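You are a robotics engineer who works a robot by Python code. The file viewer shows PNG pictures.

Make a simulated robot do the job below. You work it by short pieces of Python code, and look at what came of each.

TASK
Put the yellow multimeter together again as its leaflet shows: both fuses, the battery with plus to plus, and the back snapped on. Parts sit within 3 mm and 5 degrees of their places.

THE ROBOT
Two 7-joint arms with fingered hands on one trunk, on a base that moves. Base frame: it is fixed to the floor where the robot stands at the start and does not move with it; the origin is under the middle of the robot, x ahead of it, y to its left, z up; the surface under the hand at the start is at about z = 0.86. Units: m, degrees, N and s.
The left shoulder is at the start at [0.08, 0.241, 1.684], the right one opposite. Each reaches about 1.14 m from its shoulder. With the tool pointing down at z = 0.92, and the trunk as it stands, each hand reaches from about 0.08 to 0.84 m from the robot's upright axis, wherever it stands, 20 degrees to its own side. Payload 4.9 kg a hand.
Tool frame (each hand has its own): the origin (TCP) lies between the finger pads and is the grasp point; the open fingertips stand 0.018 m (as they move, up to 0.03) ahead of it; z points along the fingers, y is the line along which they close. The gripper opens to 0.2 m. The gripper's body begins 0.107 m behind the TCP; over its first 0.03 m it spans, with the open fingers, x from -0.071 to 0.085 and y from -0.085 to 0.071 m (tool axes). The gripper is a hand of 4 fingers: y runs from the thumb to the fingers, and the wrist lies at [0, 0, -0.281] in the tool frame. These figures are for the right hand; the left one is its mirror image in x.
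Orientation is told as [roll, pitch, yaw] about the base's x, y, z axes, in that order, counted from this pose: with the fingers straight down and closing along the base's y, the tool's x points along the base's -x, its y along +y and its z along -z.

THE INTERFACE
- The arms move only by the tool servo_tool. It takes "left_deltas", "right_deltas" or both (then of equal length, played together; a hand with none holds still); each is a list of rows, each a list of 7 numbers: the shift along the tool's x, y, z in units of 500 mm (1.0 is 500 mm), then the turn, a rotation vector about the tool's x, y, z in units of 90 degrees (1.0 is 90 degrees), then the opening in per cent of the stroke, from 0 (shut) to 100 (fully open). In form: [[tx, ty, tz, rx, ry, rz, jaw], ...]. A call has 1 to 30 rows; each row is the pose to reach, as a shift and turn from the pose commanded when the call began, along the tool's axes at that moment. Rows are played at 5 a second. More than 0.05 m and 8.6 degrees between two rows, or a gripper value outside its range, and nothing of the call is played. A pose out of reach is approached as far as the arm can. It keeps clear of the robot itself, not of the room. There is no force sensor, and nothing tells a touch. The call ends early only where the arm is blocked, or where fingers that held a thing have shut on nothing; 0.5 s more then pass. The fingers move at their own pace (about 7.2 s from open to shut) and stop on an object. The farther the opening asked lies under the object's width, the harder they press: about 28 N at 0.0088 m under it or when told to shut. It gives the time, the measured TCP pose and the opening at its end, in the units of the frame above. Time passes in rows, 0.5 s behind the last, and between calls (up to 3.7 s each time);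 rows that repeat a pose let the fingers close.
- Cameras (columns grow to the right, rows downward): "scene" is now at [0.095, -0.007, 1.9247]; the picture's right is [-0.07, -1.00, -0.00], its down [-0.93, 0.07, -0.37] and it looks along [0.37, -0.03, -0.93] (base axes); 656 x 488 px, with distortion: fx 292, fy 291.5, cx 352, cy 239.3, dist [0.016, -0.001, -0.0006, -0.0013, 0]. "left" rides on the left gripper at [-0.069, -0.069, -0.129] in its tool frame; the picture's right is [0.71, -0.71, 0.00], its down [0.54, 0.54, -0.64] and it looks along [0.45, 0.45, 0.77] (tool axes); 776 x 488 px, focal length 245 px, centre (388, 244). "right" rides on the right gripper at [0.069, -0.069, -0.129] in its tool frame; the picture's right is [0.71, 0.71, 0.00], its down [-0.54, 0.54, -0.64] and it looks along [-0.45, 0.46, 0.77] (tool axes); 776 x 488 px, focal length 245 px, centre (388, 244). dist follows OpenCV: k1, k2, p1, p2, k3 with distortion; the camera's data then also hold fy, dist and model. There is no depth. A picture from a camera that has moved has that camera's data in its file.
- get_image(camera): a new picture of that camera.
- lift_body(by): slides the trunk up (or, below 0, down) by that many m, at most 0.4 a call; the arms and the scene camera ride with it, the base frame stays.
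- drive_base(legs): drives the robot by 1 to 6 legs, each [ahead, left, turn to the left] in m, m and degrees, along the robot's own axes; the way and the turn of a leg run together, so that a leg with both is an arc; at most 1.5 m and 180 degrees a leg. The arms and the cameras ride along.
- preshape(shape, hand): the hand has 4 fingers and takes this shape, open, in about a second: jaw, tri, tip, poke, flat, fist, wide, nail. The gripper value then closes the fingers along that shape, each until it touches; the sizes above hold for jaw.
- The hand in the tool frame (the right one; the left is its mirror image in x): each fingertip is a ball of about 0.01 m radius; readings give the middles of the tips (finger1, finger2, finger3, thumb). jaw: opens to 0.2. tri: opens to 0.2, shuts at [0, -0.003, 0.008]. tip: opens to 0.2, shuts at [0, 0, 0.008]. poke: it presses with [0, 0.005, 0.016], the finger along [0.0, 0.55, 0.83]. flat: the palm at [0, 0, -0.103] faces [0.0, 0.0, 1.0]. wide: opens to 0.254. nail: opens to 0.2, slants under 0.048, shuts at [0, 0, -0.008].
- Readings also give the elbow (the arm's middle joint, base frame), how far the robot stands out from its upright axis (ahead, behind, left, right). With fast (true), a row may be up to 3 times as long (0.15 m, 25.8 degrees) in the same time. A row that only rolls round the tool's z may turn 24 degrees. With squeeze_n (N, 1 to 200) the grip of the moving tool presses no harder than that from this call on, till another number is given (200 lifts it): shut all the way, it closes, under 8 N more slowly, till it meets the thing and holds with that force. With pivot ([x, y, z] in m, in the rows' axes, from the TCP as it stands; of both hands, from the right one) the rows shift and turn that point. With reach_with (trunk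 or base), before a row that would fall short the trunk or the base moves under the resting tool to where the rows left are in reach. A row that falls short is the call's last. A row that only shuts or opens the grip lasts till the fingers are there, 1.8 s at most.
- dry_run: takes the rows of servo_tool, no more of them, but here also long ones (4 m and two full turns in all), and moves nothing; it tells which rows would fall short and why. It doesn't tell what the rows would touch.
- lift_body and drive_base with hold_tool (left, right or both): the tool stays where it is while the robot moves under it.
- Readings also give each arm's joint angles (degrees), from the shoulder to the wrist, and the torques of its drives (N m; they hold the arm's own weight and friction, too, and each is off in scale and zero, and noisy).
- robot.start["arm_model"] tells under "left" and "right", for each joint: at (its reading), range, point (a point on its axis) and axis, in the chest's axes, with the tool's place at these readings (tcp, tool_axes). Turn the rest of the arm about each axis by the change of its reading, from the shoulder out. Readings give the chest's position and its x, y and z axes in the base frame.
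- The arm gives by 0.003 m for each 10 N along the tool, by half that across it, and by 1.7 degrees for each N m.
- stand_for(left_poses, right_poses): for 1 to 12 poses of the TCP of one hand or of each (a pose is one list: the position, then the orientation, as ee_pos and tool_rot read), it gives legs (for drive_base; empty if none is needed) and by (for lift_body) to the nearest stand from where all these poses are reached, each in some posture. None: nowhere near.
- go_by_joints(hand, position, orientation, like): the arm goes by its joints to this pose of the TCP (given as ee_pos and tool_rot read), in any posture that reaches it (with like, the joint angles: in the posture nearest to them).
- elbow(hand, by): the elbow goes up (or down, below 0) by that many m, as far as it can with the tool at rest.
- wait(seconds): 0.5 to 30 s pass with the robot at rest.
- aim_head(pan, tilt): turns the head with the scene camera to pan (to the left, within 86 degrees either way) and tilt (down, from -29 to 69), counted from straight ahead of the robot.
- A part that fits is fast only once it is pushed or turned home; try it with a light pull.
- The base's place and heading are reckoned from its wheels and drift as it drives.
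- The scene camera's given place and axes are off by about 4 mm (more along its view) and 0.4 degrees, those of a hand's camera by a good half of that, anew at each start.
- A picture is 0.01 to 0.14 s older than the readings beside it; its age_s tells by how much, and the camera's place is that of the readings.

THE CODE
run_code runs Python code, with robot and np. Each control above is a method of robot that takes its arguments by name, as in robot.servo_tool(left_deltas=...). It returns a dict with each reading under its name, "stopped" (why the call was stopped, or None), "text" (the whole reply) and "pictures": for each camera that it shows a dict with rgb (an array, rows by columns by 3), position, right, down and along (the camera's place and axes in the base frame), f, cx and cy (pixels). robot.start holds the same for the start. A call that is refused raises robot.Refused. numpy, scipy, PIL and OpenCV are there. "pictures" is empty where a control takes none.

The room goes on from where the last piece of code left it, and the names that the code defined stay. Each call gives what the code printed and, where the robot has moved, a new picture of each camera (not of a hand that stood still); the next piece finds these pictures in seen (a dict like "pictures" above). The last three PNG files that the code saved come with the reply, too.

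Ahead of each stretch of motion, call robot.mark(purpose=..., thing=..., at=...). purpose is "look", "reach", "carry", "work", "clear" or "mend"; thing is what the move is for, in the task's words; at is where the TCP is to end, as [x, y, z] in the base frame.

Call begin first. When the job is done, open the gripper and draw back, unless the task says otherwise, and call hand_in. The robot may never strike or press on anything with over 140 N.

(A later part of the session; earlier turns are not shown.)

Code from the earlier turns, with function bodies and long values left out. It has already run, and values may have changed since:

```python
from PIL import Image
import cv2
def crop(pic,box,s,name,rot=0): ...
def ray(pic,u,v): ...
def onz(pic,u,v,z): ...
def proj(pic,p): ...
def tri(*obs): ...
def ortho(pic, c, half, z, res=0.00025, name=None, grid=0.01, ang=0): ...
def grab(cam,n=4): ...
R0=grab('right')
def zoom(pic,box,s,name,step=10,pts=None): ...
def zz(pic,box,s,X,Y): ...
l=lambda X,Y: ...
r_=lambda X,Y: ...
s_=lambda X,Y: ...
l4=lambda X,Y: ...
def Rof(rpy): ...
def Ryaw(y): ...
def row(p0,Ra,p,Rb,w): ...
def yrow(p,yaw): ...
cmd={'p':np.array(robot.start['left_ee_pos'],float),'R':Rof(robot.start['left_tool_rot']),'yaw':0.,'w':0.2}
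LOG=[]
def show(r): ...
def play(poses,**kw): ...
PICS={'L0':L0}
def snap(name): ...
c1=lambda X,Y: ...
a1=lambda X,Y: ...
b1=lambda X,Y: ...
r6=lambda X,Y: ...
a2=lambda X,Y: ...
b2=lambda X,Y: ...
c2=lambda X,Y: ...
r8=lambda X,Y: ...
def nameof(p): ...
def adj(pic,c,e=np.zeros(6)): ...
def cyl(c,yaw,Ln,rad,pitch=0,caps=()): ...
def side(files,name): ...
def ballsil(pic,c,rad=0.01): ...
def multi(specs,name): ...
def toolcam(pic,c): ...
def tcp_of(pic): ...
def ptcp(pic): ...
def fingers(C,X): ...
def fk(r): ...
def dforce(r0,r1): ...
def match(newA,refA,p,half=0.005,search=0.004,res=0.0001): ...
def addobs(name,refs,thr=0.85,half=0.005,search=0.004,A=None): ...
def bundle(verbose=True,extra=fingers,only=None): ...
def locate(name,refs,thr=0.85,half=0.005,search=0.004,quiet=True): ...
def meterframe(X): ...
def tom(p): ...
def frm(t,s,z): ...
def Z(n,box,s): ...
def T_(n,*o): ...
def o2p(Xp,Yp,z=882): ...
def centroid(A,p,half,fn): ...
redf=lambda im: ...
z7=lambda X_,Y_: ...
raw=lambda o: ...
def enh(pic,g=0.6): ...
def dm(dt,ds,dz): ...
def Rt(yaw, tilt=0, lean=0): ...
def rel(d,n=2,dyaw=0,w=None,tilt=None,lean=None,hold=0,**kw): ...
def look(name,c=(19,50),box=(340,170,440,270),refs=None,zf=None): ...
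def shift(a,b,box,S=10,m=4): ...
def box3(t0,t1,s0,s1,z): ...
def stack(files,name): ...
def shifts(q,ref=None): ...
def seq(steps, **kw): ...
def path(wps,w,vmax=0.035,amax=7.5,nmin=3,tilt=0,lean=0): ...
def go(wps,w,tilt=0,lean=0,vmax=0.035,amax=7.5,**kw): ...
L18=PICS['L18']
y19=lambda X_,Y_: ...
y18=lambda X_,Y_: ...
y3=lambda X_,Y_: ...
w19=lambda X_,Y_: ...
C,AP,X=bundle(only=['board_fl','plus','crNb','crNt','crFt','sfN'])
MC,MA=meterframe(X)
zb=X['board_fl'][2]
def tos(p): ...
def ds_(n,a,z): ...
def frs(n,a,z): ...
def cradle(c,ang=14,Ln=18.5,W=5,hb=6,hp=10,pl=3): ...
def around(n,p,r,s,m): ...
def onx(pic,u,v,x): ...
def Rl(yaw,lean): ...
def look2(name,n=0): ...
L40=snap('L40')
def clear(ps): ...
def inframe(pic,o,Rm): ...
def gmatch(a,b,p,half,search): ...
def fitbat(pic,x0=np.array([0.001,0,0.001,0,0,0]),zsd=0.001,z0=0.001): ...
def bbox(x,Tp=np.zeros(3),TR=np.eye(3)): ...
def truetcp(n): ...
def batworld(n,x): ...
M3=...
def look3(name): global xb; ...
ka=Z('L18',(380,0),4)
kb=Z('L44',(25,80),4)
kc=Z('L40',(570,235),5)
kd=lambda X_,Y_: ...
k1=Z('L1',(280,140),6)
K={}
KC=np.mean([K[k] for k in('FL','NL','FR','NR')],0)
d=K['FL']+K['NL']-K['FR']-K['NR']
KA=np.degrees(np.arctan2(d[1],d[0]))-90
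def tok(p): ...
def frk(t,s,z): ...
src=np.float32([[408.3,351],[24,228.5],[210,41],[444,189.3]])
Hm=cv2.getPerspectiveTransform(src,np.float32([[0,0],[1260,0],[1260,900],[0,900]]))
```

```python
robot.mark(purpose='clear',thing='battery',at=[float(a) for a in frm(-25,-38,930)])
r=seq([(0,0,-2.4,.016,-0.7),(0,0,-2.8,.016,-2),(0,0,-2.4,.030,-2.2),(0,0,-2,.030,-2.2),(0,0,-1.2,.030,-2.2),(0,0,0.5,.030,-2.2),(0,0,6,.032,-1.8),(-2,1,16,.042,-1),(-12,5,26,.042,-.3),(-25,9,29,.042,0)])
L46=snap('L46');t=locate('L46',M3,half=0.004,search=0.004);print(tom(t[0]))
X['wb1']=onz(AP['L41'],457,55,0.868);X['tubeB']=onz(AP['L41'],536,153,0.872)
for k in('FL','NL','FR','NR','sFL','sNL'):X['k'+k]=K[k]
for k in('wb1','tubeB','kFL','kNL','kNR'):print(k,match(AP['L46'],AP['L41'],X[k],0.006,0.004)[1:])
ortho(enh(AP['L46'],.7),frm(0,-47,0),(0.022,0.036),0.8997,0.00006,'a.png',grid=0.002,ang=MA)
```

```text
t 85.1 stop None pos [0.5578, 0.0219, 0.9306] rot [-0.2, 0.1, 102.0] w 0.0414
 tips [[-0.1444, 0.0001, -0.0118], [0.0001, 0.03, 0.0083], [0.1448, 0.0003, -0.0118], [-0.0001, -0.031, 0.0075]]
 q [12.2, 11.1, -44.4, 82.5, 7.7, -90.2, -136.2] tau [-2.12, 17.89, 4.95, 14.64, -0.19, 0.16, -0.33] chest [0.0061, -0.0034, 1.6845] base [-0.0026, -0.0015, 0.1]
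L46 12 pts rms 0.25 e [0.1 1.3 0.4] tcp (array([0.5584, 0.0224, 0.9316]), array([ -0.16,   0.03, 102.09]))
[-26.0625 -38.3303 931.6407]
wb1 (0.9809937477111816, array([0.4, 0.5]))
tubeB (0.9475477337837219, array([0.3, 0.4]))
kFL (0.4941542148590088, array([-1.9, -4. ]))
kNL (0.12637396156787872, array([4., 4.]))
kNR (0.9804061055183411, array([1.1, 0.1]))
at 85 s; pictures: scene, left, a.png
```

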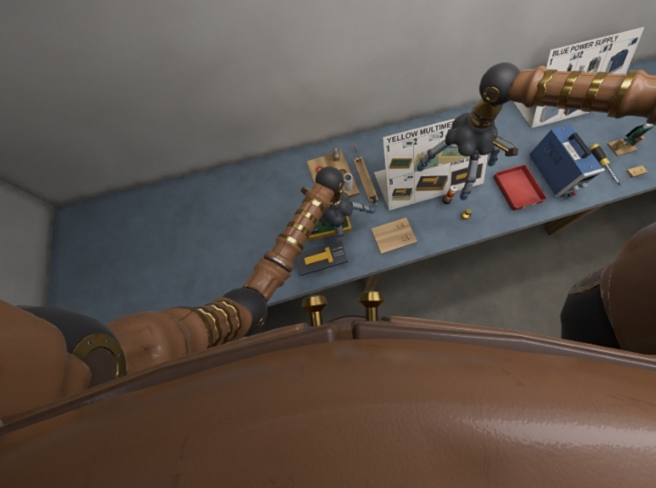

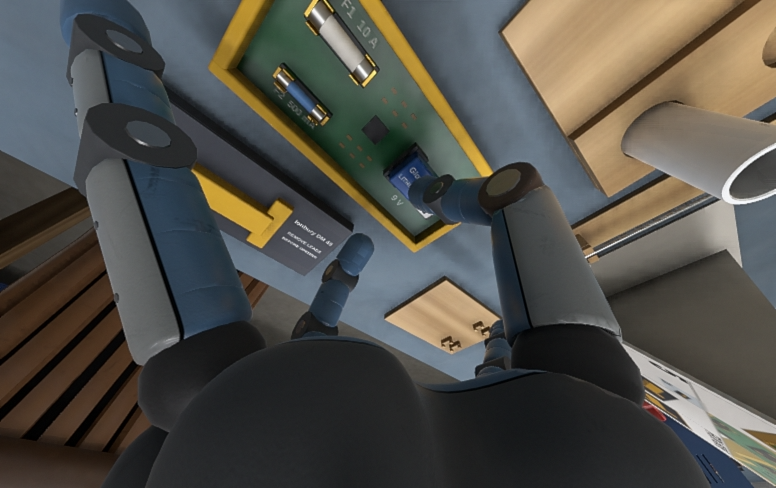

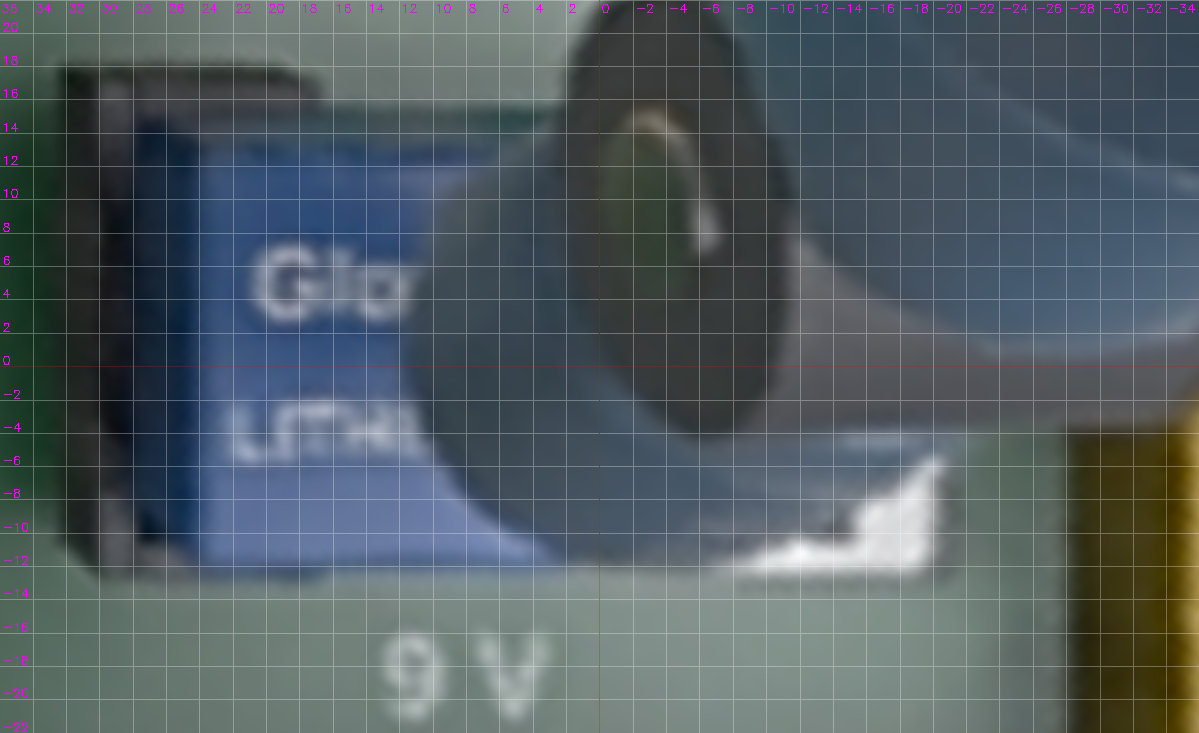

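```python
robot.mark(purpose='reach',thing='back',at=[float(a) for a in frk(0,2,19)])
r=go([(frk(40,-10,52),-257.3),(frk(0.5,1.5,36),KA-270)],0.042,vmax=0.025)
L47=snap('L47');FREE=LOG[-1]
M4={k:'L46' for k in('d1','d2','d3','d4','d5','e1','e2','e3','e4','e5','f2','9v','rim_nr','rin_nr','rim_nl','sstopR','sstopL')};M4.update(rim_fr='L18',pluspcb='L18')
t=locate('L47',M4,half=0.004,search=0.004,thr=0.8);print(tok(t[0]))
for k in('kFL','kNL','kNR','kFR'):print(k,match(AP['L47'],AP['L44'],X[k],0.006,0.004)[1:])
ortho(enh(AP['L47'],.7),KC,(0.055,0.105),KC[2],0.00017,'a.png',ang=KA)
ortho(enh(AP['L47'],.7),frm(0,-47,0),(0.022,0.036),0.8997,0.00006,'b.png',grid=0.002,ang=MA)
```

```text
t 87.1 stop None pos [0.4413, 0.0856, 0.9124] rot [-0.3, 0.0, 103.1] w 0.0414
 tips [[-0.1447, -0.0001, -0.0134], [0.0001, 0.03, 0.0083], [0.1448, 0.0003, -0.0118], [-0.0001, -0.031, 0.0075]]
 q [20.7, -10.9, -36.2, 98.3, -6.5, -89.0, -151.9] tau [-2.19, 5.26, 1.2, 14.24, -0.34, 0.05, -0.34] chest [0.0058, -0.0033, 1.6845] base [-0.0026, -0.0015, 0.1]
L47 7 pts rms 2.79 e [ 1.6 -0.5 -2. ] tcp (array([0.4433, 0.0849, 0.9104]), array([ -0.26,   0.1 , 103.18]))
[ 0.4  0.2 33.9]
kFL (0.7984521985054016, array([-4. ,  3.6]))
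kNL (0.9509543776512146, array([ 1.6, -1.5]))
kNR (0.9787399768829346, array([ 2.2, -0.4]))
kFR (0.15442125499248505, array([-3.9, -1.5]))
at 87 s; pictures: scene, left, a.png, b.png
```

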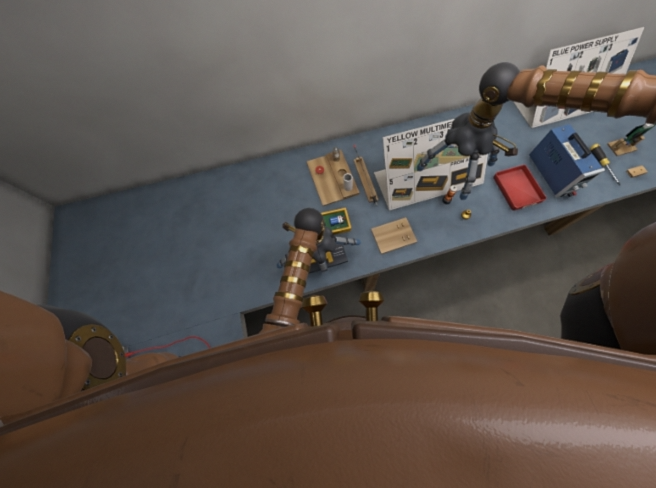

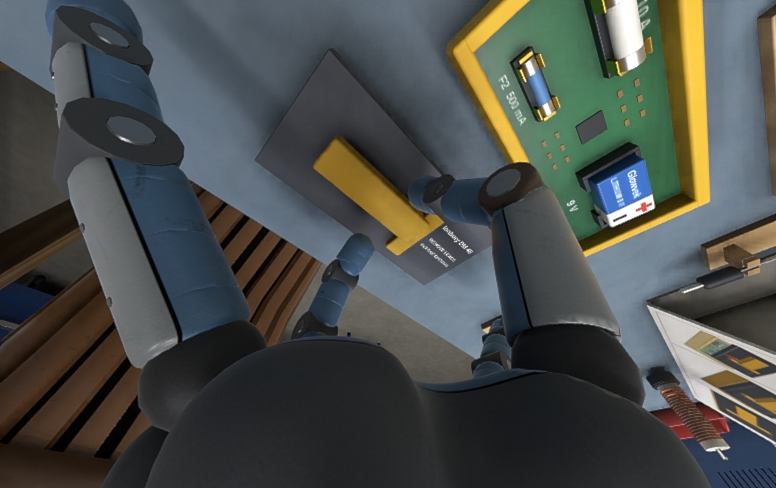

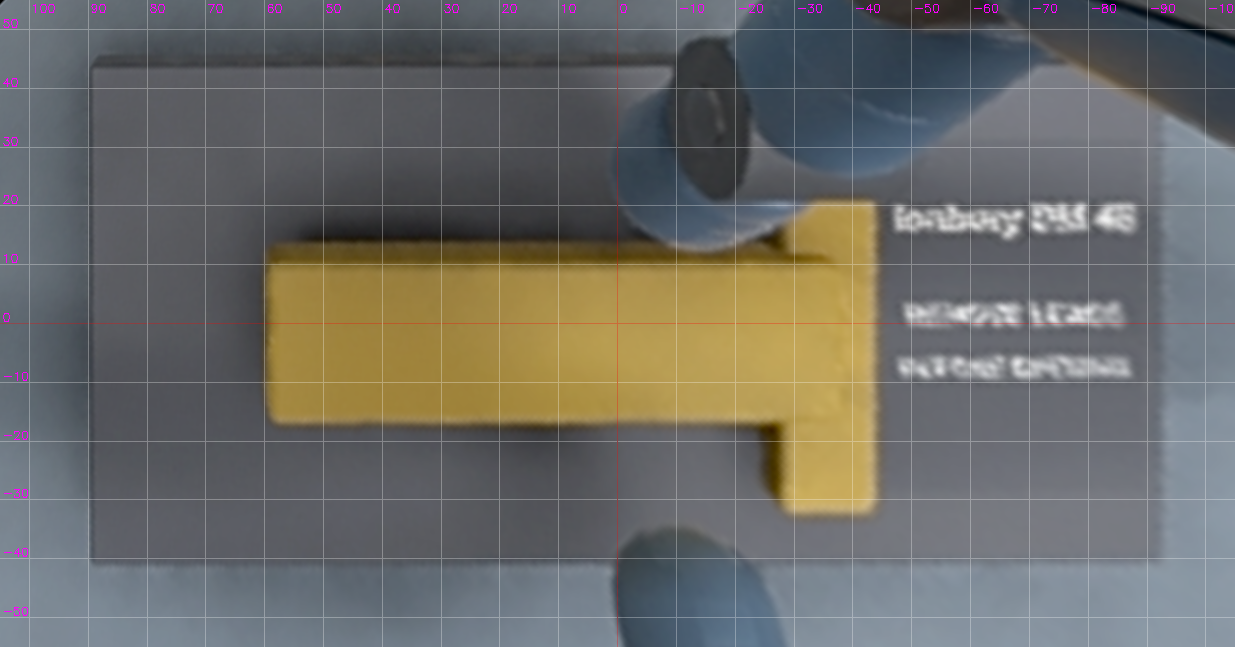

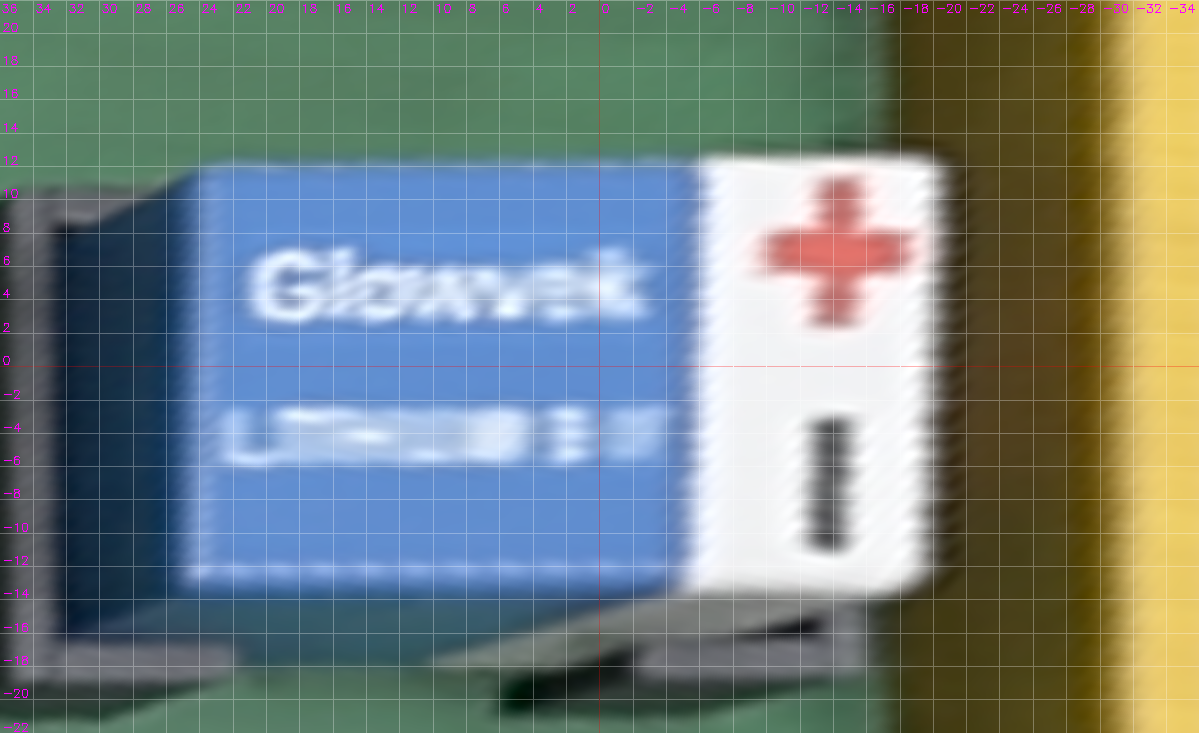

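```python
M5={k:'L7' for k in('d1','d2','d3','d4','d5','d6','e1','e2','e3','e4','e5','e6','f2','9v')};M5.update(kNL='L44',kNR='L44',kFL='L18')
t=locate('L47',M5,half=0.004,search=0.003,thr=0.8,quiet=False);print(tok(t[0]))
from scipy.ndimage import map_coordinates,gaussian_filter1d
def edge(A,p0,p1,nrm,half=0.003,n=60):
    # mean colour profile across a straight edge; gives the offset (mm) of the steepest change along nrm
    o=np.linspace(-half,half,121);P_=np.array(p0)[None,None]+np.linspace(0,1,n)[:,None,None]*(np.array(p1)-p0)+o[None,:,None]*np.array(nrm)
    uv=proj(A,P_.reshape(-1,3));pr=np.stack([map_coordinates(A['rgb'][...,c].astype(float),uv[:,::-1].T,order=1).reshape(n,-1).mean(0) for c in range(3)],-1)
    g=np.linalg.norm(gaussian_filter1d(pr,5,axis=0,order=1),axis=1);i=g.argmax();return round(o[i]*1000,2),round(g[i],1)
ek=lambda t,s:(frk(t,s,0)-KC)*1000
def backedges(A):
    print('far',[edge(A,frk(43,a,0),frk(43,b,0),ek(1,0)) for a,b in((85,55),(30,0),(-55,-85))],'near',[edge(A,frk(-43,a,0),frk(-43,b,0),ek(1,0)) for a,b in((85,55),(40,10),(-55,-85))])
    print(' left',[edge(A,frk(a,91.5,0),frk(b,91.5,0),ek(0,1)) for a,b in((38,10),(-10,-38))],'right',[edge(A,frk(a,-91.5,0),frk(b,-91.5,0),ek(0,1)) for a,b in((30,10),(-10,-38))])
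for n in('L47','L18','L34','L44'):print(n);backedges(AP[n])
def rimedges(A):
    z=MC[2]*1000
    print('far',[edge(A,frm(45.5,a,z),frm(45.5,b,z),dm(1000,0,0)) for a,b in((85,55),(30,0),(-55,-85))],'near',[edge(A,frm(-45.5,a,z),frm(-45.5,b,z),dm(1000,0,0)) for a,b in((85,55),(40,10),(-55,-85))])
    print(' left',[edge(A,frm(a,94.5,z),frm(b,94.5,z),dm(0,1000,0)) for a,b in((38,10),(-10,-38))],'right',[edge(A,frm(a,-94.5,z),frm(b,-94.5,z),dm(0,1000,0)) for a,b in((30,10),(-10,-38))])
for n in('L47','L46','L38'):print(n);rimedges(AP[n])
```

```text
d1 0.87 [-1.2 -1. ]
d2 0.89 [-1.1 -1.1]
d3 0.84 [-1.  -1.1]
d4 0.89 [-1.1 -1.1]
d5 0.93 [-1.2 -1. ]
d6 0.93 [-1.2 -1.1]
e1 0.88 [-1.2 -1.4]
e2 0.88 [-1.2 -1.3]
e3 0.88 [-1.2 -1.3]
e4 0.88 [-1.2 -1.3]
e5 0.85 [-1.2 -1.5]
e6 0.77 [-1.2 -1.3]
f2 0.98 [-1.5 -0.8]
9v 0.88 [-1.2 -0.9]
kNL 0.97 [-1.7 -0.9]
kNR 0.97 [-1.  -1.9]
kFL 0.81 [3. 3.]
L47 16 pts rms 2.39 e [ 0.7  0.8 -0.2] tcp (array([0.4424, 0.0864, 0.912 ]), array([ -0.29,   0.03, 103.16]))
[-0.1  1.8 35.6]
L47
far [(np.float64(-0.25), np.float64(2.2)), (np.float64(-0.2), np.float64(1.7)), (np.float64(0.0), np.float64(1.0))] near [(np.float64(0.2), np.float64(1.4)), (np.float64(0.35), np.float64(1.4)), (np.float64(0.55), np.float64(1.3))]
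 left [(np.float64(-0.55), np.float64(1.9)), (np.float64(0.1), np.float64(1.8))] right [(np.float64(-1.0), np.float64(1.2)), (np.float64(-1.0), np.float64(1.3))]
L18
far [(np.float64(-0.6), np.float64(0.9)), (np.float64(-0.3), np.float64(1.3)), (np.float64(-0.15), np.float64(3.0))] near [(np.float64(0.2), np.float64(3.5)), (np.float64(0.3), np.float64(3.1)), (np.float64(-3.0), np.float64(0.0))]
 left [(np.float64(0.4), np.float64(2.1)), (np.float64(0.35), np.float64(2.5))] right [(np.float64(-0.05), np.float64(1.8)), (np.float64(-3.0), np.float64(0.0))]
L34
far [(np.float64(-0.3), np.float64(0.9)), (np.float64(-0.05), np.float64(1.5)), (np.float64(0.0), np.float64(4.0))] near [(np.float64(0.3), np.float64(3.3)), (np.float64(0.3), np.float64(3.0)), (np.float64(-3.0), np.float64(0.0))]
 left [(np.float64(0.65), np.float64(1.8)), (np.float64(0.65), np.float64(2.4))] right [(np.float64(-3.0), np.float64(0.0)), (np.float64(-3.0), np.float64(0.0))]
L44
far [(np.float64(-0.1), np.float64(2.6)), (np.float64(-2.4), np.float64(0.1)), (np.float64(-0.25), np.float64(3.3))] near [(np.float64(0.6), np.float64(2.1)), (np.float64(0.5), np.float64(0.4)), (np.float64(0.15), np.float64(0.5))]
 left [(np.float64(0.1), np.float64(4.0)), (np.float64(0.1), np.float64(4.3))] right [(np.float64(-0.55), np.float64(1.5)), (np.float64(-0.35), np.float64(1.5))]
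L47
far [(np.float64(-3.0), np.float64(0.0)), (np.float64(0.1), np.float64(7.9)), (np.float64(0.5), np.float64(6.0))] near [(np.float64(-0.9), np.float64(5.8)), (np.float64(-0.7), np.float64(3.7)), (np.float64(0.8), np.float64(0.1))]
 left [(np.float64(-3.0), np.float64(0.0)), (np.float64(0.0), np.float64(4.1))] right [(np.float64(-0.5), np.float64(3.2)), (np.float64(-0.65), np.float64(2.3))]
L46
far [(np.float64(-3.0), np.float64(0.0)), (np.float64(0.35), np.float64(5.5)), (np.float64(0.5), np.float64(2.9))] near [(np.float64(-0.45), np.float64(3.1)), (np.float64(-0.3), np.float64(3.6)), (np.float64(0.2), np.float64(2.5))]
 left [(np.float64(-3.0), np.float64(0.0)), (np.float64(-0.25), np.float64(4.7))] right [(np.float64(-2.5), np.float64(0.1)), (np.float64(-0.1), np.float64(2.6))]
L38
far [(np.float64(-0.25), np.float64(2.3)), (np.float64(0.0), np.float64(2.8)), (np.float64(0.25), np.float64(3.5))] near [(np.float64(-0.8), np.float64(2.4)), (np.float64(-0.55), np.float64(3.0)), (np.float64(-0.2), np.float64(3.4))]
 left [(np.float64(-0.15), np.float64(1.8)), (np.float64(-0.4), np.float64(1.5))] right [(np.float64(0.0), np.float64(5.2)), (np.float64(-0.15), np.float64(5.4))]
at 87 s; pictures: none, as the robot has not moved
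```

```python
M5.pop('kFL')
p0=cmd['p'].copy();y=cmd['yaw']
r=play([(p0+[0,0,-0.0173*g],y-0.15,w) for g,w in((.2,.042),(.55,.042),(.85,.042),(1,.042),(1,.018),(1,.018))])
print(dforce(FREE,LOG[-1]))
L48=snap('L48');M6={k:'L47' for k in('d1','d2','d3','d4','d5','d6','e1','e2','e3','e4','e5','e6','f2','9v','rim_nl','rim_fr','sstopL')}
t=locate('L48',M6,half=0.004,search=0.003);print(tok(t[0]))
def edge(A,p0,p1,nrm,half=0.003,n=60,_e=edge):
    a,b=_e(A,p0,p1,nrm,half,n);return float(a),float(b)
backedges(AP['L48'])
zoom(enh(L48,.7),(220,40,520,320),4,'a.png',step=20)
```

```text
t 89.3 stop None pos [0.4427, 0.0865, 0.8948] rot [-0.2, -0.1, 103.0] w 0.0313
 tips [[-0.1265, 0.0004, -0.0007], [0.0001, 0.0187, 0.0044], [0.1286, -0.0007, 0.0014], [-0.0008, -0.0195, 0.0055]]
 q [20.5, -10.4, -36.1, 95.7, -6.2, -86.9, -151.6] tau [-1.56, 6.3, 1.51, 14.39, -0.18, 0.12, -0.34] chest [0.0057, -0.0033, 1.6845] base [-0.0026, -0.0015, 0.1]
[-0.4  0.2 -0.4]
L48 17 pts rms 0.08 e [0.5 1.  0.1] tcp (array([0.4425, 0.0866, 0.8955]), array([ -0.17,   0.  , 103.13]))
[ 0.   2.  19.1]
far [(-0.05, 2.3), (-0.05, 1.1), (-1.25, 0.4)] near [(0.3, 2.1), (0.35, 1.7), (0.5, 1.5)]
 left [(-0.55, 1.9), (0.1, 2.3)] right [(2.55, 1.1), (-1.75, 1.5)]
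at 89 s; pictures: scene, left, a.png
```

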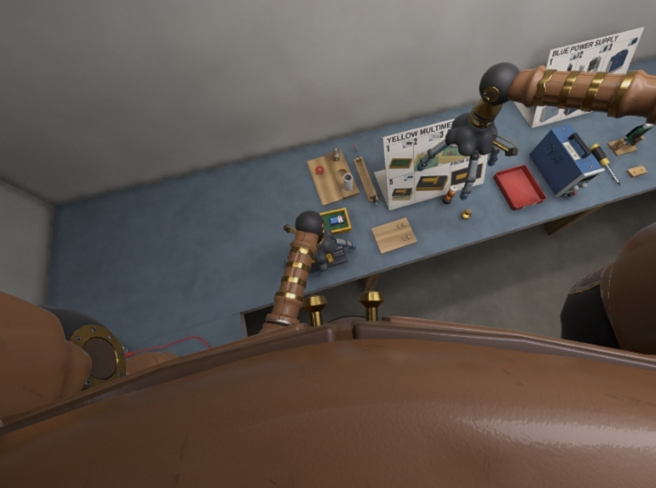

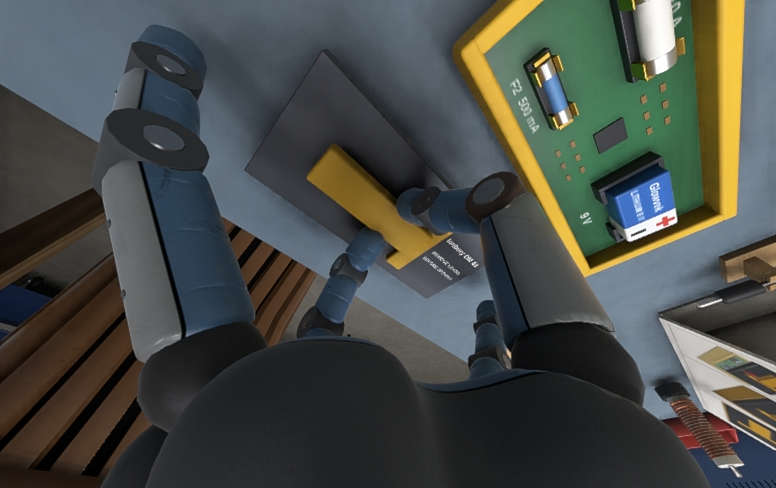

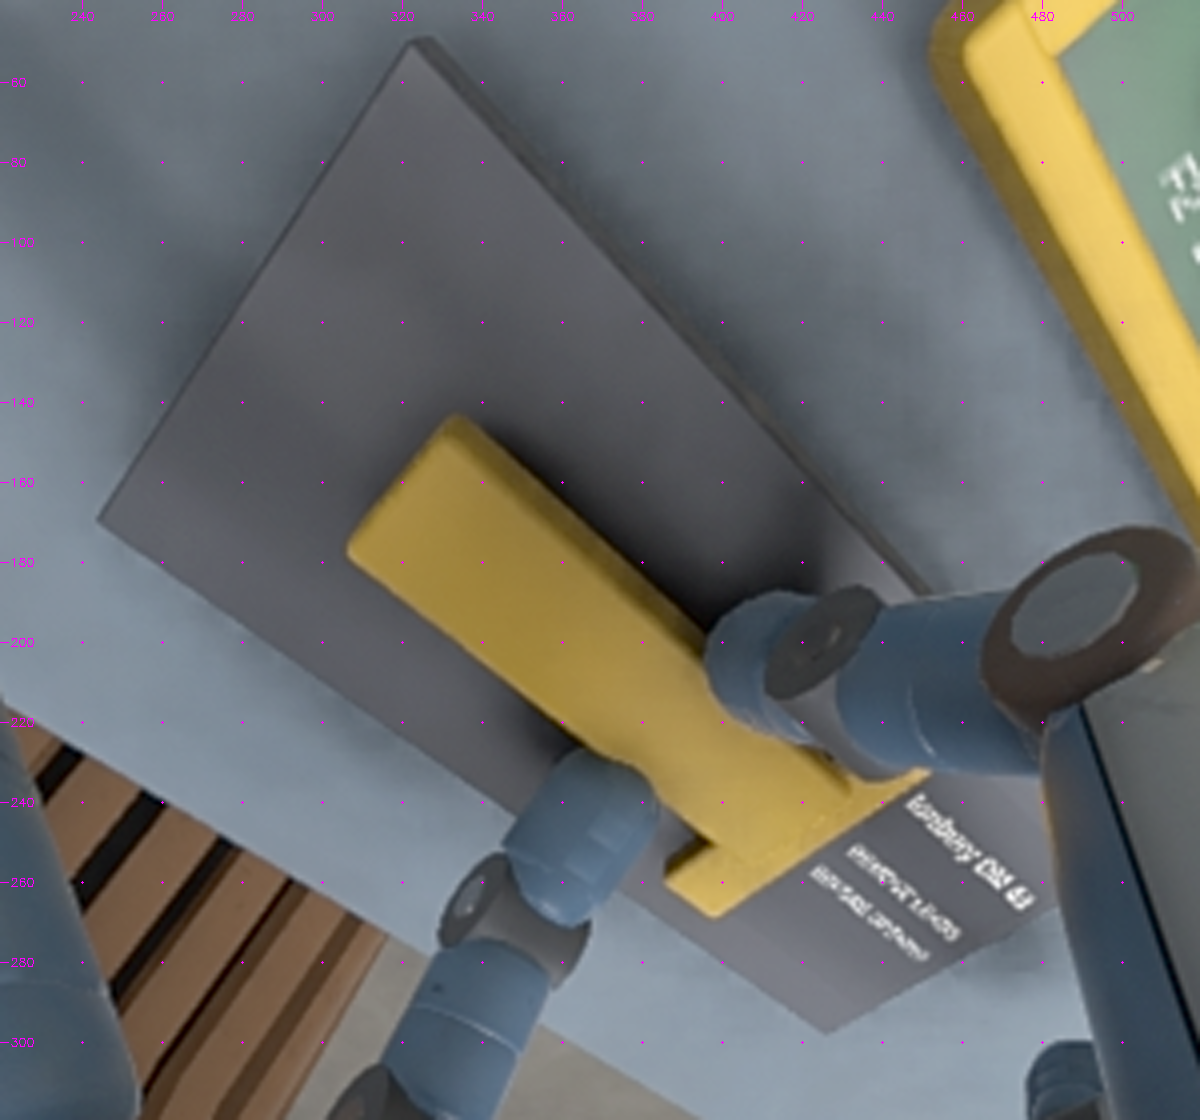

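```python
robot.mark(purpose='carry',thing='back',at=[float(a) for a in frm(0,2,926)])
p0=cmd['p'].copy();y=cmd['yaw']
r=play([(p0+[0,0,z],y,0.018) for z in(0.0015,0.004,0.007)])
print(dforce(FREE,LOG[-1]))
L49=snap('L49');t=locate('L49',M6,half=0.004,search=0.003);print(tok(t[0]))
for nm,b in dict(FL=(315,44,335,62),NL=(238,160,258,180),stand=(300,168,318,186),text=(440,238,478,268),thumb=(414,190,434,208),finger=(330,255,348,275)).items():print(nm,shift(L48,L49,b,m=8))
zoom(enh(L49,.7),(220,40,520,320),4,'a.png',step=20)
```

```text
t 90.2 stop None pos [0.4436, 0.0866, 0.9025] rot [-0.2, 0.0, 103.1] w 0.0313
 tips [[-0.1163, 0.0001, 0.0058], [0.0001, 0.0187, 0.0044], [0.1158, -0.0001, 0.0058], [-0.0008, -0.0195, 0.0055]]
 q [20.4, -10.5, -36.0, 96.8, -6.3, -87.9, -151.7] tau [-1.9, 6.34, 1.4, 14.33, -0.14, 0.03, -0.32] chest [0.0058, -0.0033, 1.6845] base [-0.0026, -0.0015, 0.1]
[-0.1  0.3 -0.7]
L49 17 pts rms 0.06 e [0.5 0.6 0.2] tcp (array([0.4433, 0.087 , 0.9029]), array([ -0.16,  -0.02, 103.15]))
[ 0.9  2.3 26.5]
FL (-0.1, -0.1, 0.98)
NL (0.1, 0.0, 1.0)
stand (0.0, 0.0, 1.0)
text (0.0, 0.0, 1.0)
thumb (0.0, 0.0, 0.98)
finger (0.0, 0.0, 1.0)
at 90 s; pictures: scene, left, a.png
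```

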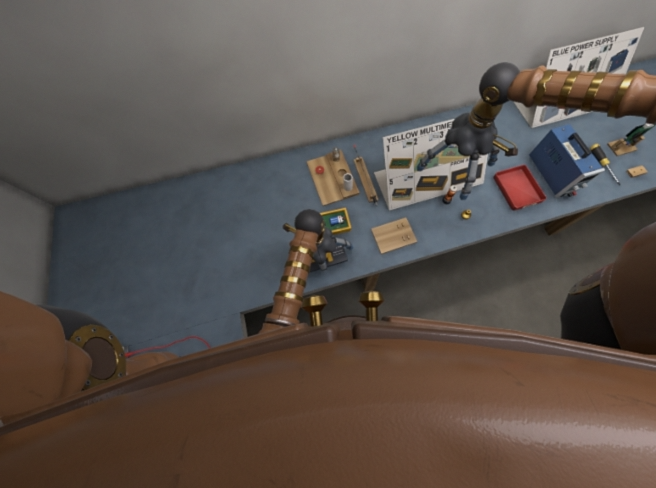

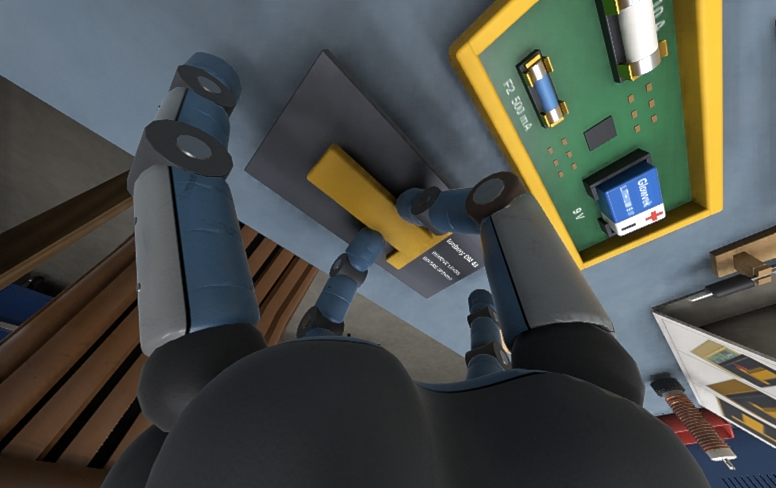

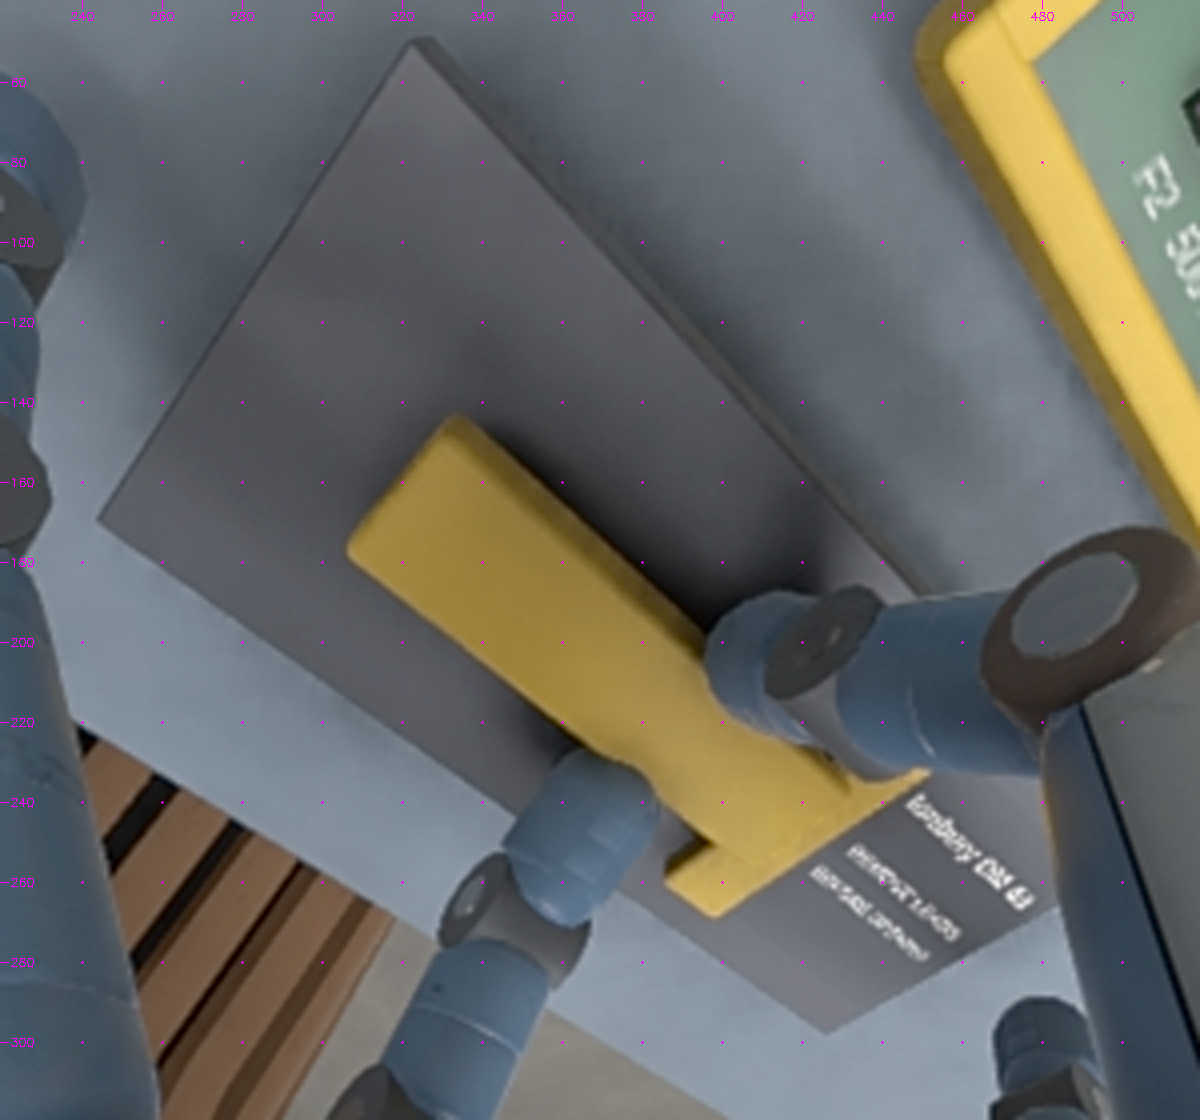

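```python
y=cmd['yaw']
r=go([(cmd['p']+[0.003,0,0.036],y-0.3),(frm(-70,20,950),y-2),(frm(-8,3,947),y-3.7),(frm(0.3,1.3,938),y-3.8)],0.018,vmax=0.018)
L50=snap('L50');FREE=LOG[-1]
def bshift(q):
    for nm,b in dict(stand=(300,168,318,186),text=(440,238,478,268),thumb=(414,190,434,208),finger=(330,255,348,275)).items():print(nm,shift(L48,q,b,m=8),end=' ')
    print()
bshift(L50)
X['wb2']=onz(AP['L41'],582,211,0.875);X['pb1']=onz(AP['L41'],370,327,zb);X['pb2']=onz(AP['L41'],428,290,zb)
M7=dict(wb1='L41',tubeB='L41',wb2='L41',pb1='L41',pb2='L41')
t=locate('L50',M7,half=0.006,quiet=False);print(tom(t[0]));rimedges(AP['L50'])
zoom(enh(L50,.7),(220,20,540,320),4,'a.png',step=20)
```

```text
t 93.1 stop None pos [0.5771, 0.066, 0.9396] rot [-0.2, 0.1, 98.9] w 0.0312
 tips [[-0.1163, 0.0001, 0.0058], [0.0001, 0.0187, 0.0044], [0.1158, -0.0001, 0.0058], [-0.0008, -0.0195, 0.0055]]
 q [16.5, 11.1, -43.1, 83.5, 7.6, -91.3, -144.8] tau [-2.06, 17.93, 5.06, 14.74, -0.15, 0.17, -0.36] chest [0.0067, -0.0026, 1.6848] base [-0.0026, -0.0015, 0.1]
stand (0.0, 0.1, 0.99) text (0.0, 0.0, 0.99) thumb (0.1, 0.1, 0.94) finger (0.1, -0.1, 0.99) 
wb1 0.96 [-0.6  1.1]
tubeB 0.9 [-0.1  0.6]
wb2 0.94 [-0.7  0.9]
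pb1 0.99 [-0.5  1.5]
pb2 0.98 [-0.5  1.5]
L50 5 pts rms 0.23 e [ 0.4 -0.8 -0.1] tcp (array([0.5773, 0.0654, 0.9396]), array([-0.06,  0.11, 98.83]))
[ -0.6887   1.2374 939.5829]
far [(2.6, 2.0), (2.6, 1.4), (1.7, 0.4)] near [(1.3, 0.0), (2.25, 0.1), (2.3, 0.1)]
 left [(-0.95, 2.0), (0.15, 3.8)] right [(-1.7, 0.1), (-2.55, 0.4)]
at 93 s; pictures: scene, left, a.png
```

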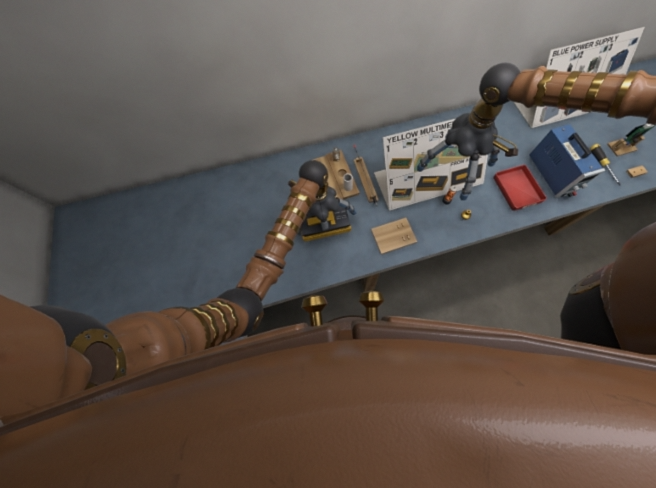

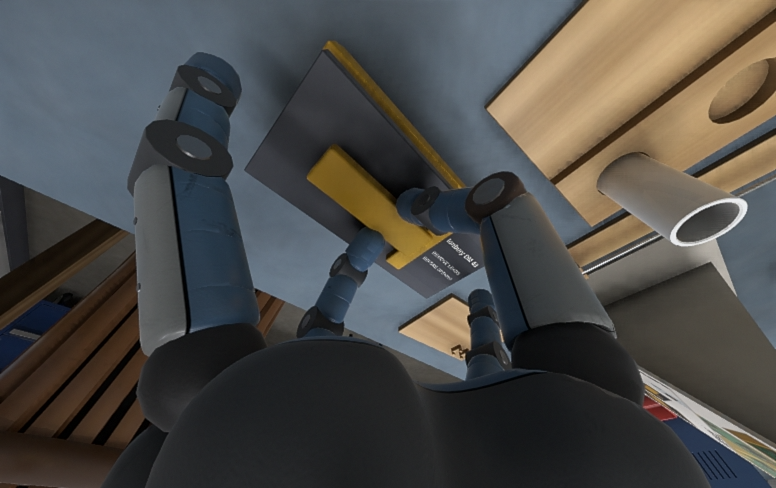

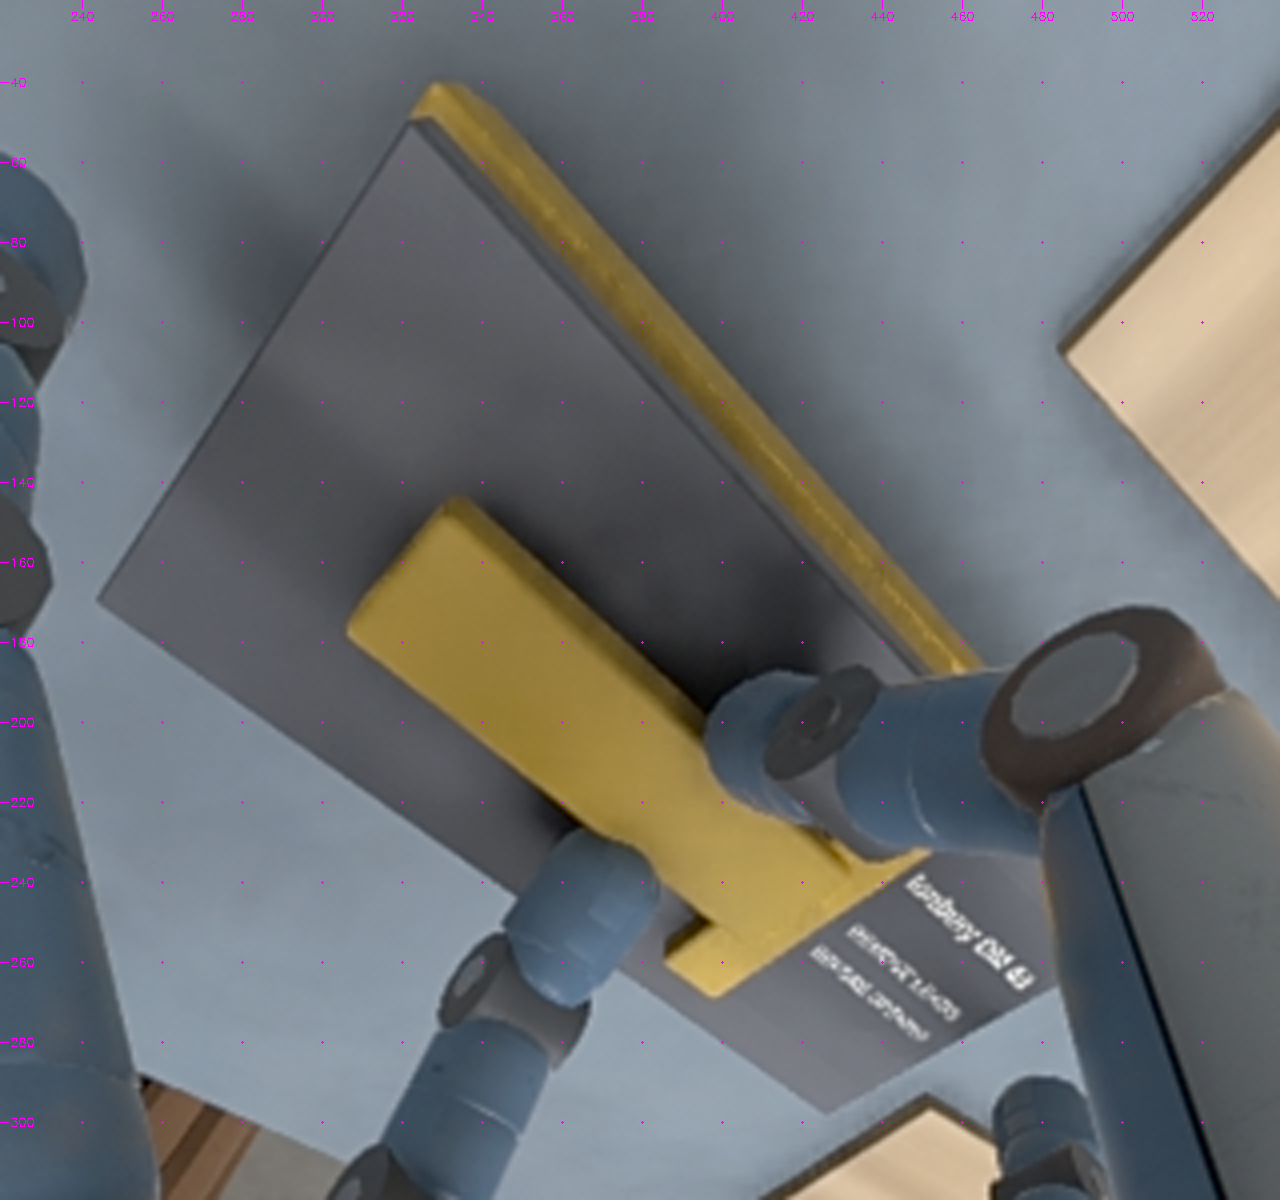

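```python
for k in M7:
    uv,v,d=match(AP['L46'],AP['L41'],X[k],0.006,0.004);print(k,round(v,2),d)
def gpose(name):
    t=locate(name,M7,half=0.006);print('tcp in meter',tom(t[0]).round(2),'cmd',tom(cmd['p']).round(1))
    A=AP[name];z=MC[2]*1000
    print('left end',edge(A,frm(43.5,94.5,z),frm(45,94.5,z),dm(0,1000,0),0.002),'far foot',[edge(A,frm(45.5,a,866),frm(45.5,b,866),dm(1000,0,0),0.002) for a,b in((85,55),(45,15),(10,-15))])
    return t
for n in('L41','L44','L46'):
    A=AP[n];print(n,[edge(A,frm(45.5,a,866),frm(45.5,b,866),dm(1000,0,0),0.002) for a,b in((85,55),(45,15),(10,-15))])
t=gpose('L50')
p48,R48=truetcp('L48')
def backpts(name,pts):
    p,Rm=truetcp(name);return [p+Rm@R48.T@(q-p48) for q in pts]
def backrep(name):
    q=backpts(name,[frk(.15,-.3,0),frk(0,91.2,0),frk(.35,-91.8,0)]);print('back centre',tom(q[0]).round(1),'left end',tom(q[1]).round(1),'right end',tom(q[2]).round(1))
backrep('L50')
ortho(enh(AP['L50'],.6),frm(42,85,0),(0.016,0.02),MC[2],0.00004,'a.png',grid=0.002,ang=MA)
R50=grab('right');S50=grab('scene')
multi([(enh(R50,.7),(475,205,550,290),8,None),(enh(S50,.7),(290,195,365,250),9,None)],'b.png')
```

```text
wb1 0.98 [0.4 0.5]
tubeB 0.95 [0.3 0.4]
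wb2 0.98 [1.2 0.6]
pb1 1.0 [0.6 0.2]
pb2 0.95 [0.5 0.3]
L41 [(0.43, 0.8), (0.53, 1.7), (0.6, 1.7)]
L44 [(0.3, 0.6), (0.53, 1.8), (0.67, 1.9)]
L46 [(-2.0, 0.0), (1.4, 3.8), (1.5, 3.4)]
L50 5 pts rms 0.23 e [ 0.4 -0.8 -0.1] tcp (array([0.5773, 0.0654, 0.9396]), array([-0.06,  0.11, 98.83]))
tcp in meter [ -0.69   1.24 939.58] cmd [  0.3   1.3 938. ]
left end (-0.63, 2.3) far foot [(-0.37, 1.5), (-0.27, 1.5), (-0.17, 1.1)]
back centre [ -0.6  -1.1 920.5] left end [ -0.   90.4 920.4] right end [ -1.2 -92.6 920.7]
at 93 s; pictures: a.png, b.png
```

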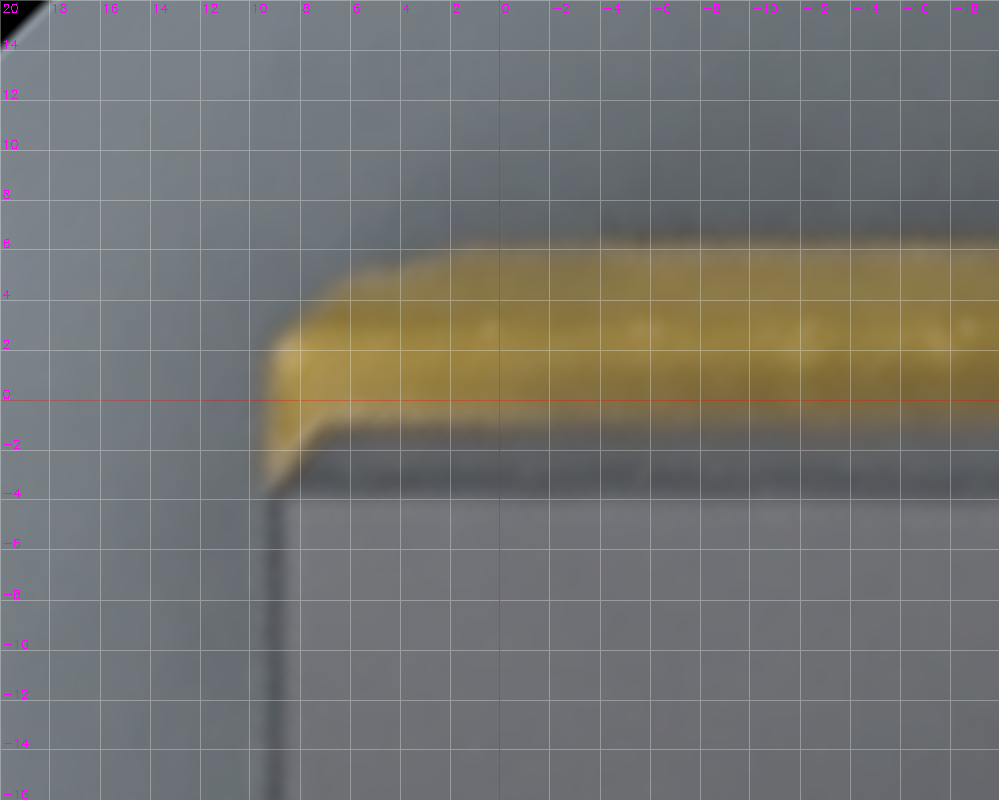

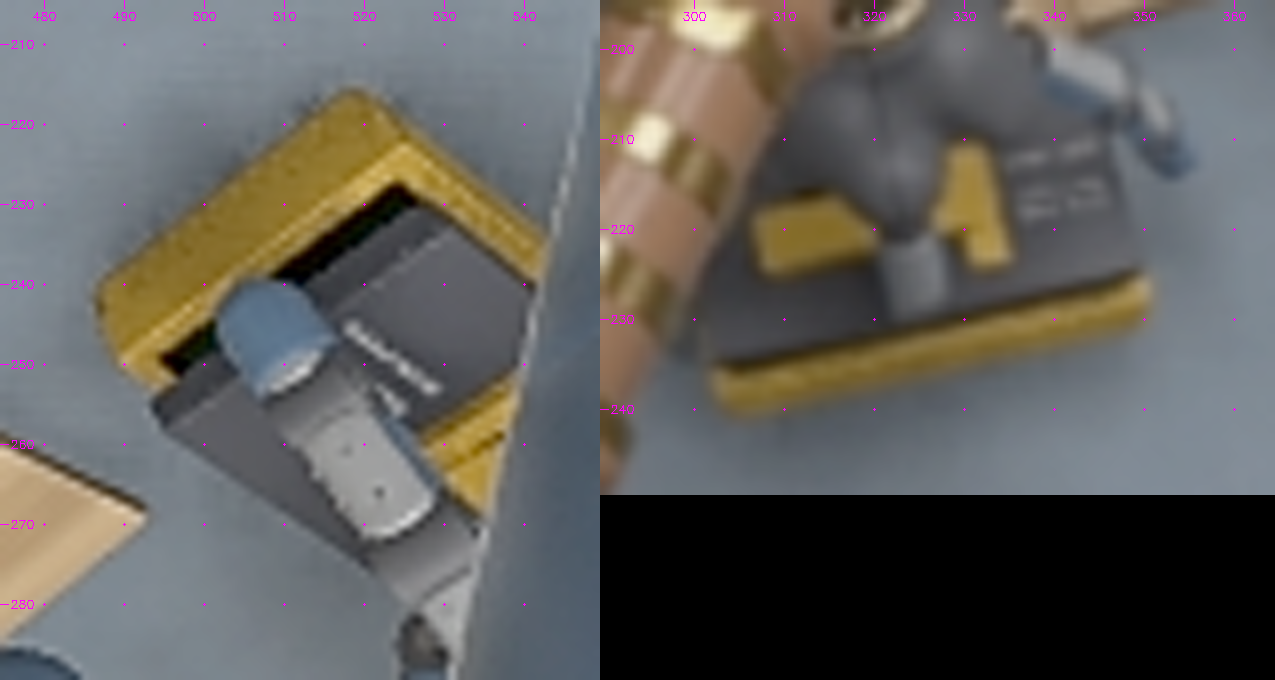

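```python
print(cmd)
print(tom(cmd['p']))
print({k:v for k,v in LOG[-1].items() if k not in ('pictures','text')})
```

```text
{'p': array([0.5782, 0.0657, 0.938 ]), 'R': array([[ 0.1551, -0.9879,  0.    ],
       [-0.9879, -0.1551,  0.    ],
       [ 0.    ,  0.    , -1.    ]]), 'yaw': np.float64(-261.07759363349817), 'w': 0.018, 'tilt': 0, 'lean': 0}
[  0.3   1.3 938. ]
{'stopped': None, 'time_s': 93.1, 'left_ee_pos': [0.5771, 0.066, 0.9396], 'left_tool_rot': [-0.2, 0.1, 98.9], 'left_width': 0.0312, 'left_shape': 'tip', 'left_fingertips': [[-0.1163, 0.0001, 0.0058], [0.0001, 0.0187, 0.0044], [0.1158, -0.0001, 0.0058], [-0.0008, -0.0195, 0.0055]], 'left_joint angles': [16.5, 11.1, -43.1, 83.5, 7.6, -91.3, -144.8], 'left_joint torques': [-2.06, 17.93, 5.06, 14.74, -0.15, 0.17, -0.36], 'left_elbow': [0.1983, 0.2475, 1.2511], 'right_ee_pos': [0.6134, -0.3681, 1.1726], 'right_tool_rot': [0.2, 0.1, 0.1], 'right_width': 0.1999, 'right_shape': 'jaw', 'right_fingertips': [[0.1087, -0.0002, 0.0088], [-0.0008, 0.1087, 0.0075], [-0.1093, 0.0002, 0.0075], [0.0001, -0.1096, 0.0082]], 'right_joint angles': [62.2, 84.1, -114.9, 105.3, 76.8, -67.7, -42.9], 'right_joint torques': [-0.7, 23.4, 21.14, 0.87, -0.18, 0.08, 0.46], 'right_elbow': [0.3225, -0.6148, 1.6249], "left joints allow a turn about the tool's z of": [30.0, -320.0], 'trunk travel left (down, up)': [-0.702, 0.138], 'robot x, y, heading': [-0.0026, -0.0015, 0.1], 'stands out': [0.733, 0.3, 0.335, 0.701], 'chest position': [0.0067, -0.0026, 1.6848], 'chest axes': [[1.0, 0.0, -0.0038], [0.0, 1.0, 0.0018], [0.0038, -0.0018, 1.0]], 'head pan, tilt': [-4.2, 68.2]}
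at 93 s; pictures: none, as the robot has not moved
```

```python
robot.mark(purpose='carry',thing='back',at=[float(v) for v in frm(-0.1,1.95,931.5)])
rel(dm(-0.4,0.65,-6.5),n=3,dyaw=0.55)
print('force',dforce(FREE,LOG[-1]))
L51=snap('L51');bshift(L51);gpose('L51');backrep('L51')
```

```text
t 93.9 stop None pos [0.5783, 0.0663, 0.9318] rot [0.0, 0.0, 99.3] w 0.0312
 tips [[-0.1163, 0.0001, 0.0058], [0.0001, 0.0187, 0.0044], [0.1158, -0.0001, 0.0058], [-0.0008, -0.0195, 0.0055]]
 q [16.3, 11.2, -43.1, 82.4, 7.6, -90.4, -144.3] tau [-1.45, 17.3, 4.6, 15.25, -0.31, 0.16, -0.32] chest [0.0069, -0.0025, 1.6848] base [-0.0026, -0.0015, 0.1]
force [ 0.  -0.3 -0.3]
stand (0.0, 0.0, 0.99) text (0.0, 0.0, 0.99) thumb (0.1, 0.1, 0.95) finger (0.1, -0.1, 0.98) 
L51 4 pts rms 0.1 e [ 0.9 -0.4 -0.5] tcp (array([0.5773, 0.0661, 0.9324]), array([-0.  , -0.01, 99.33]))
tcp in meter [ -0.56   1.84 932.42] cmd [ -0.1   1.9 931.5]
left end (-0.73, 2.2) far foot [(-0.27, 1.4), (-0.13, 1.5), (-0.03, 1.3)]
back centre [ -0.5  -0.4 913.4] left end [ -0.7  91.1 913.4] right end [ -0.3 -91.9 913.4]
at 94 s; pictures: scene, left
```

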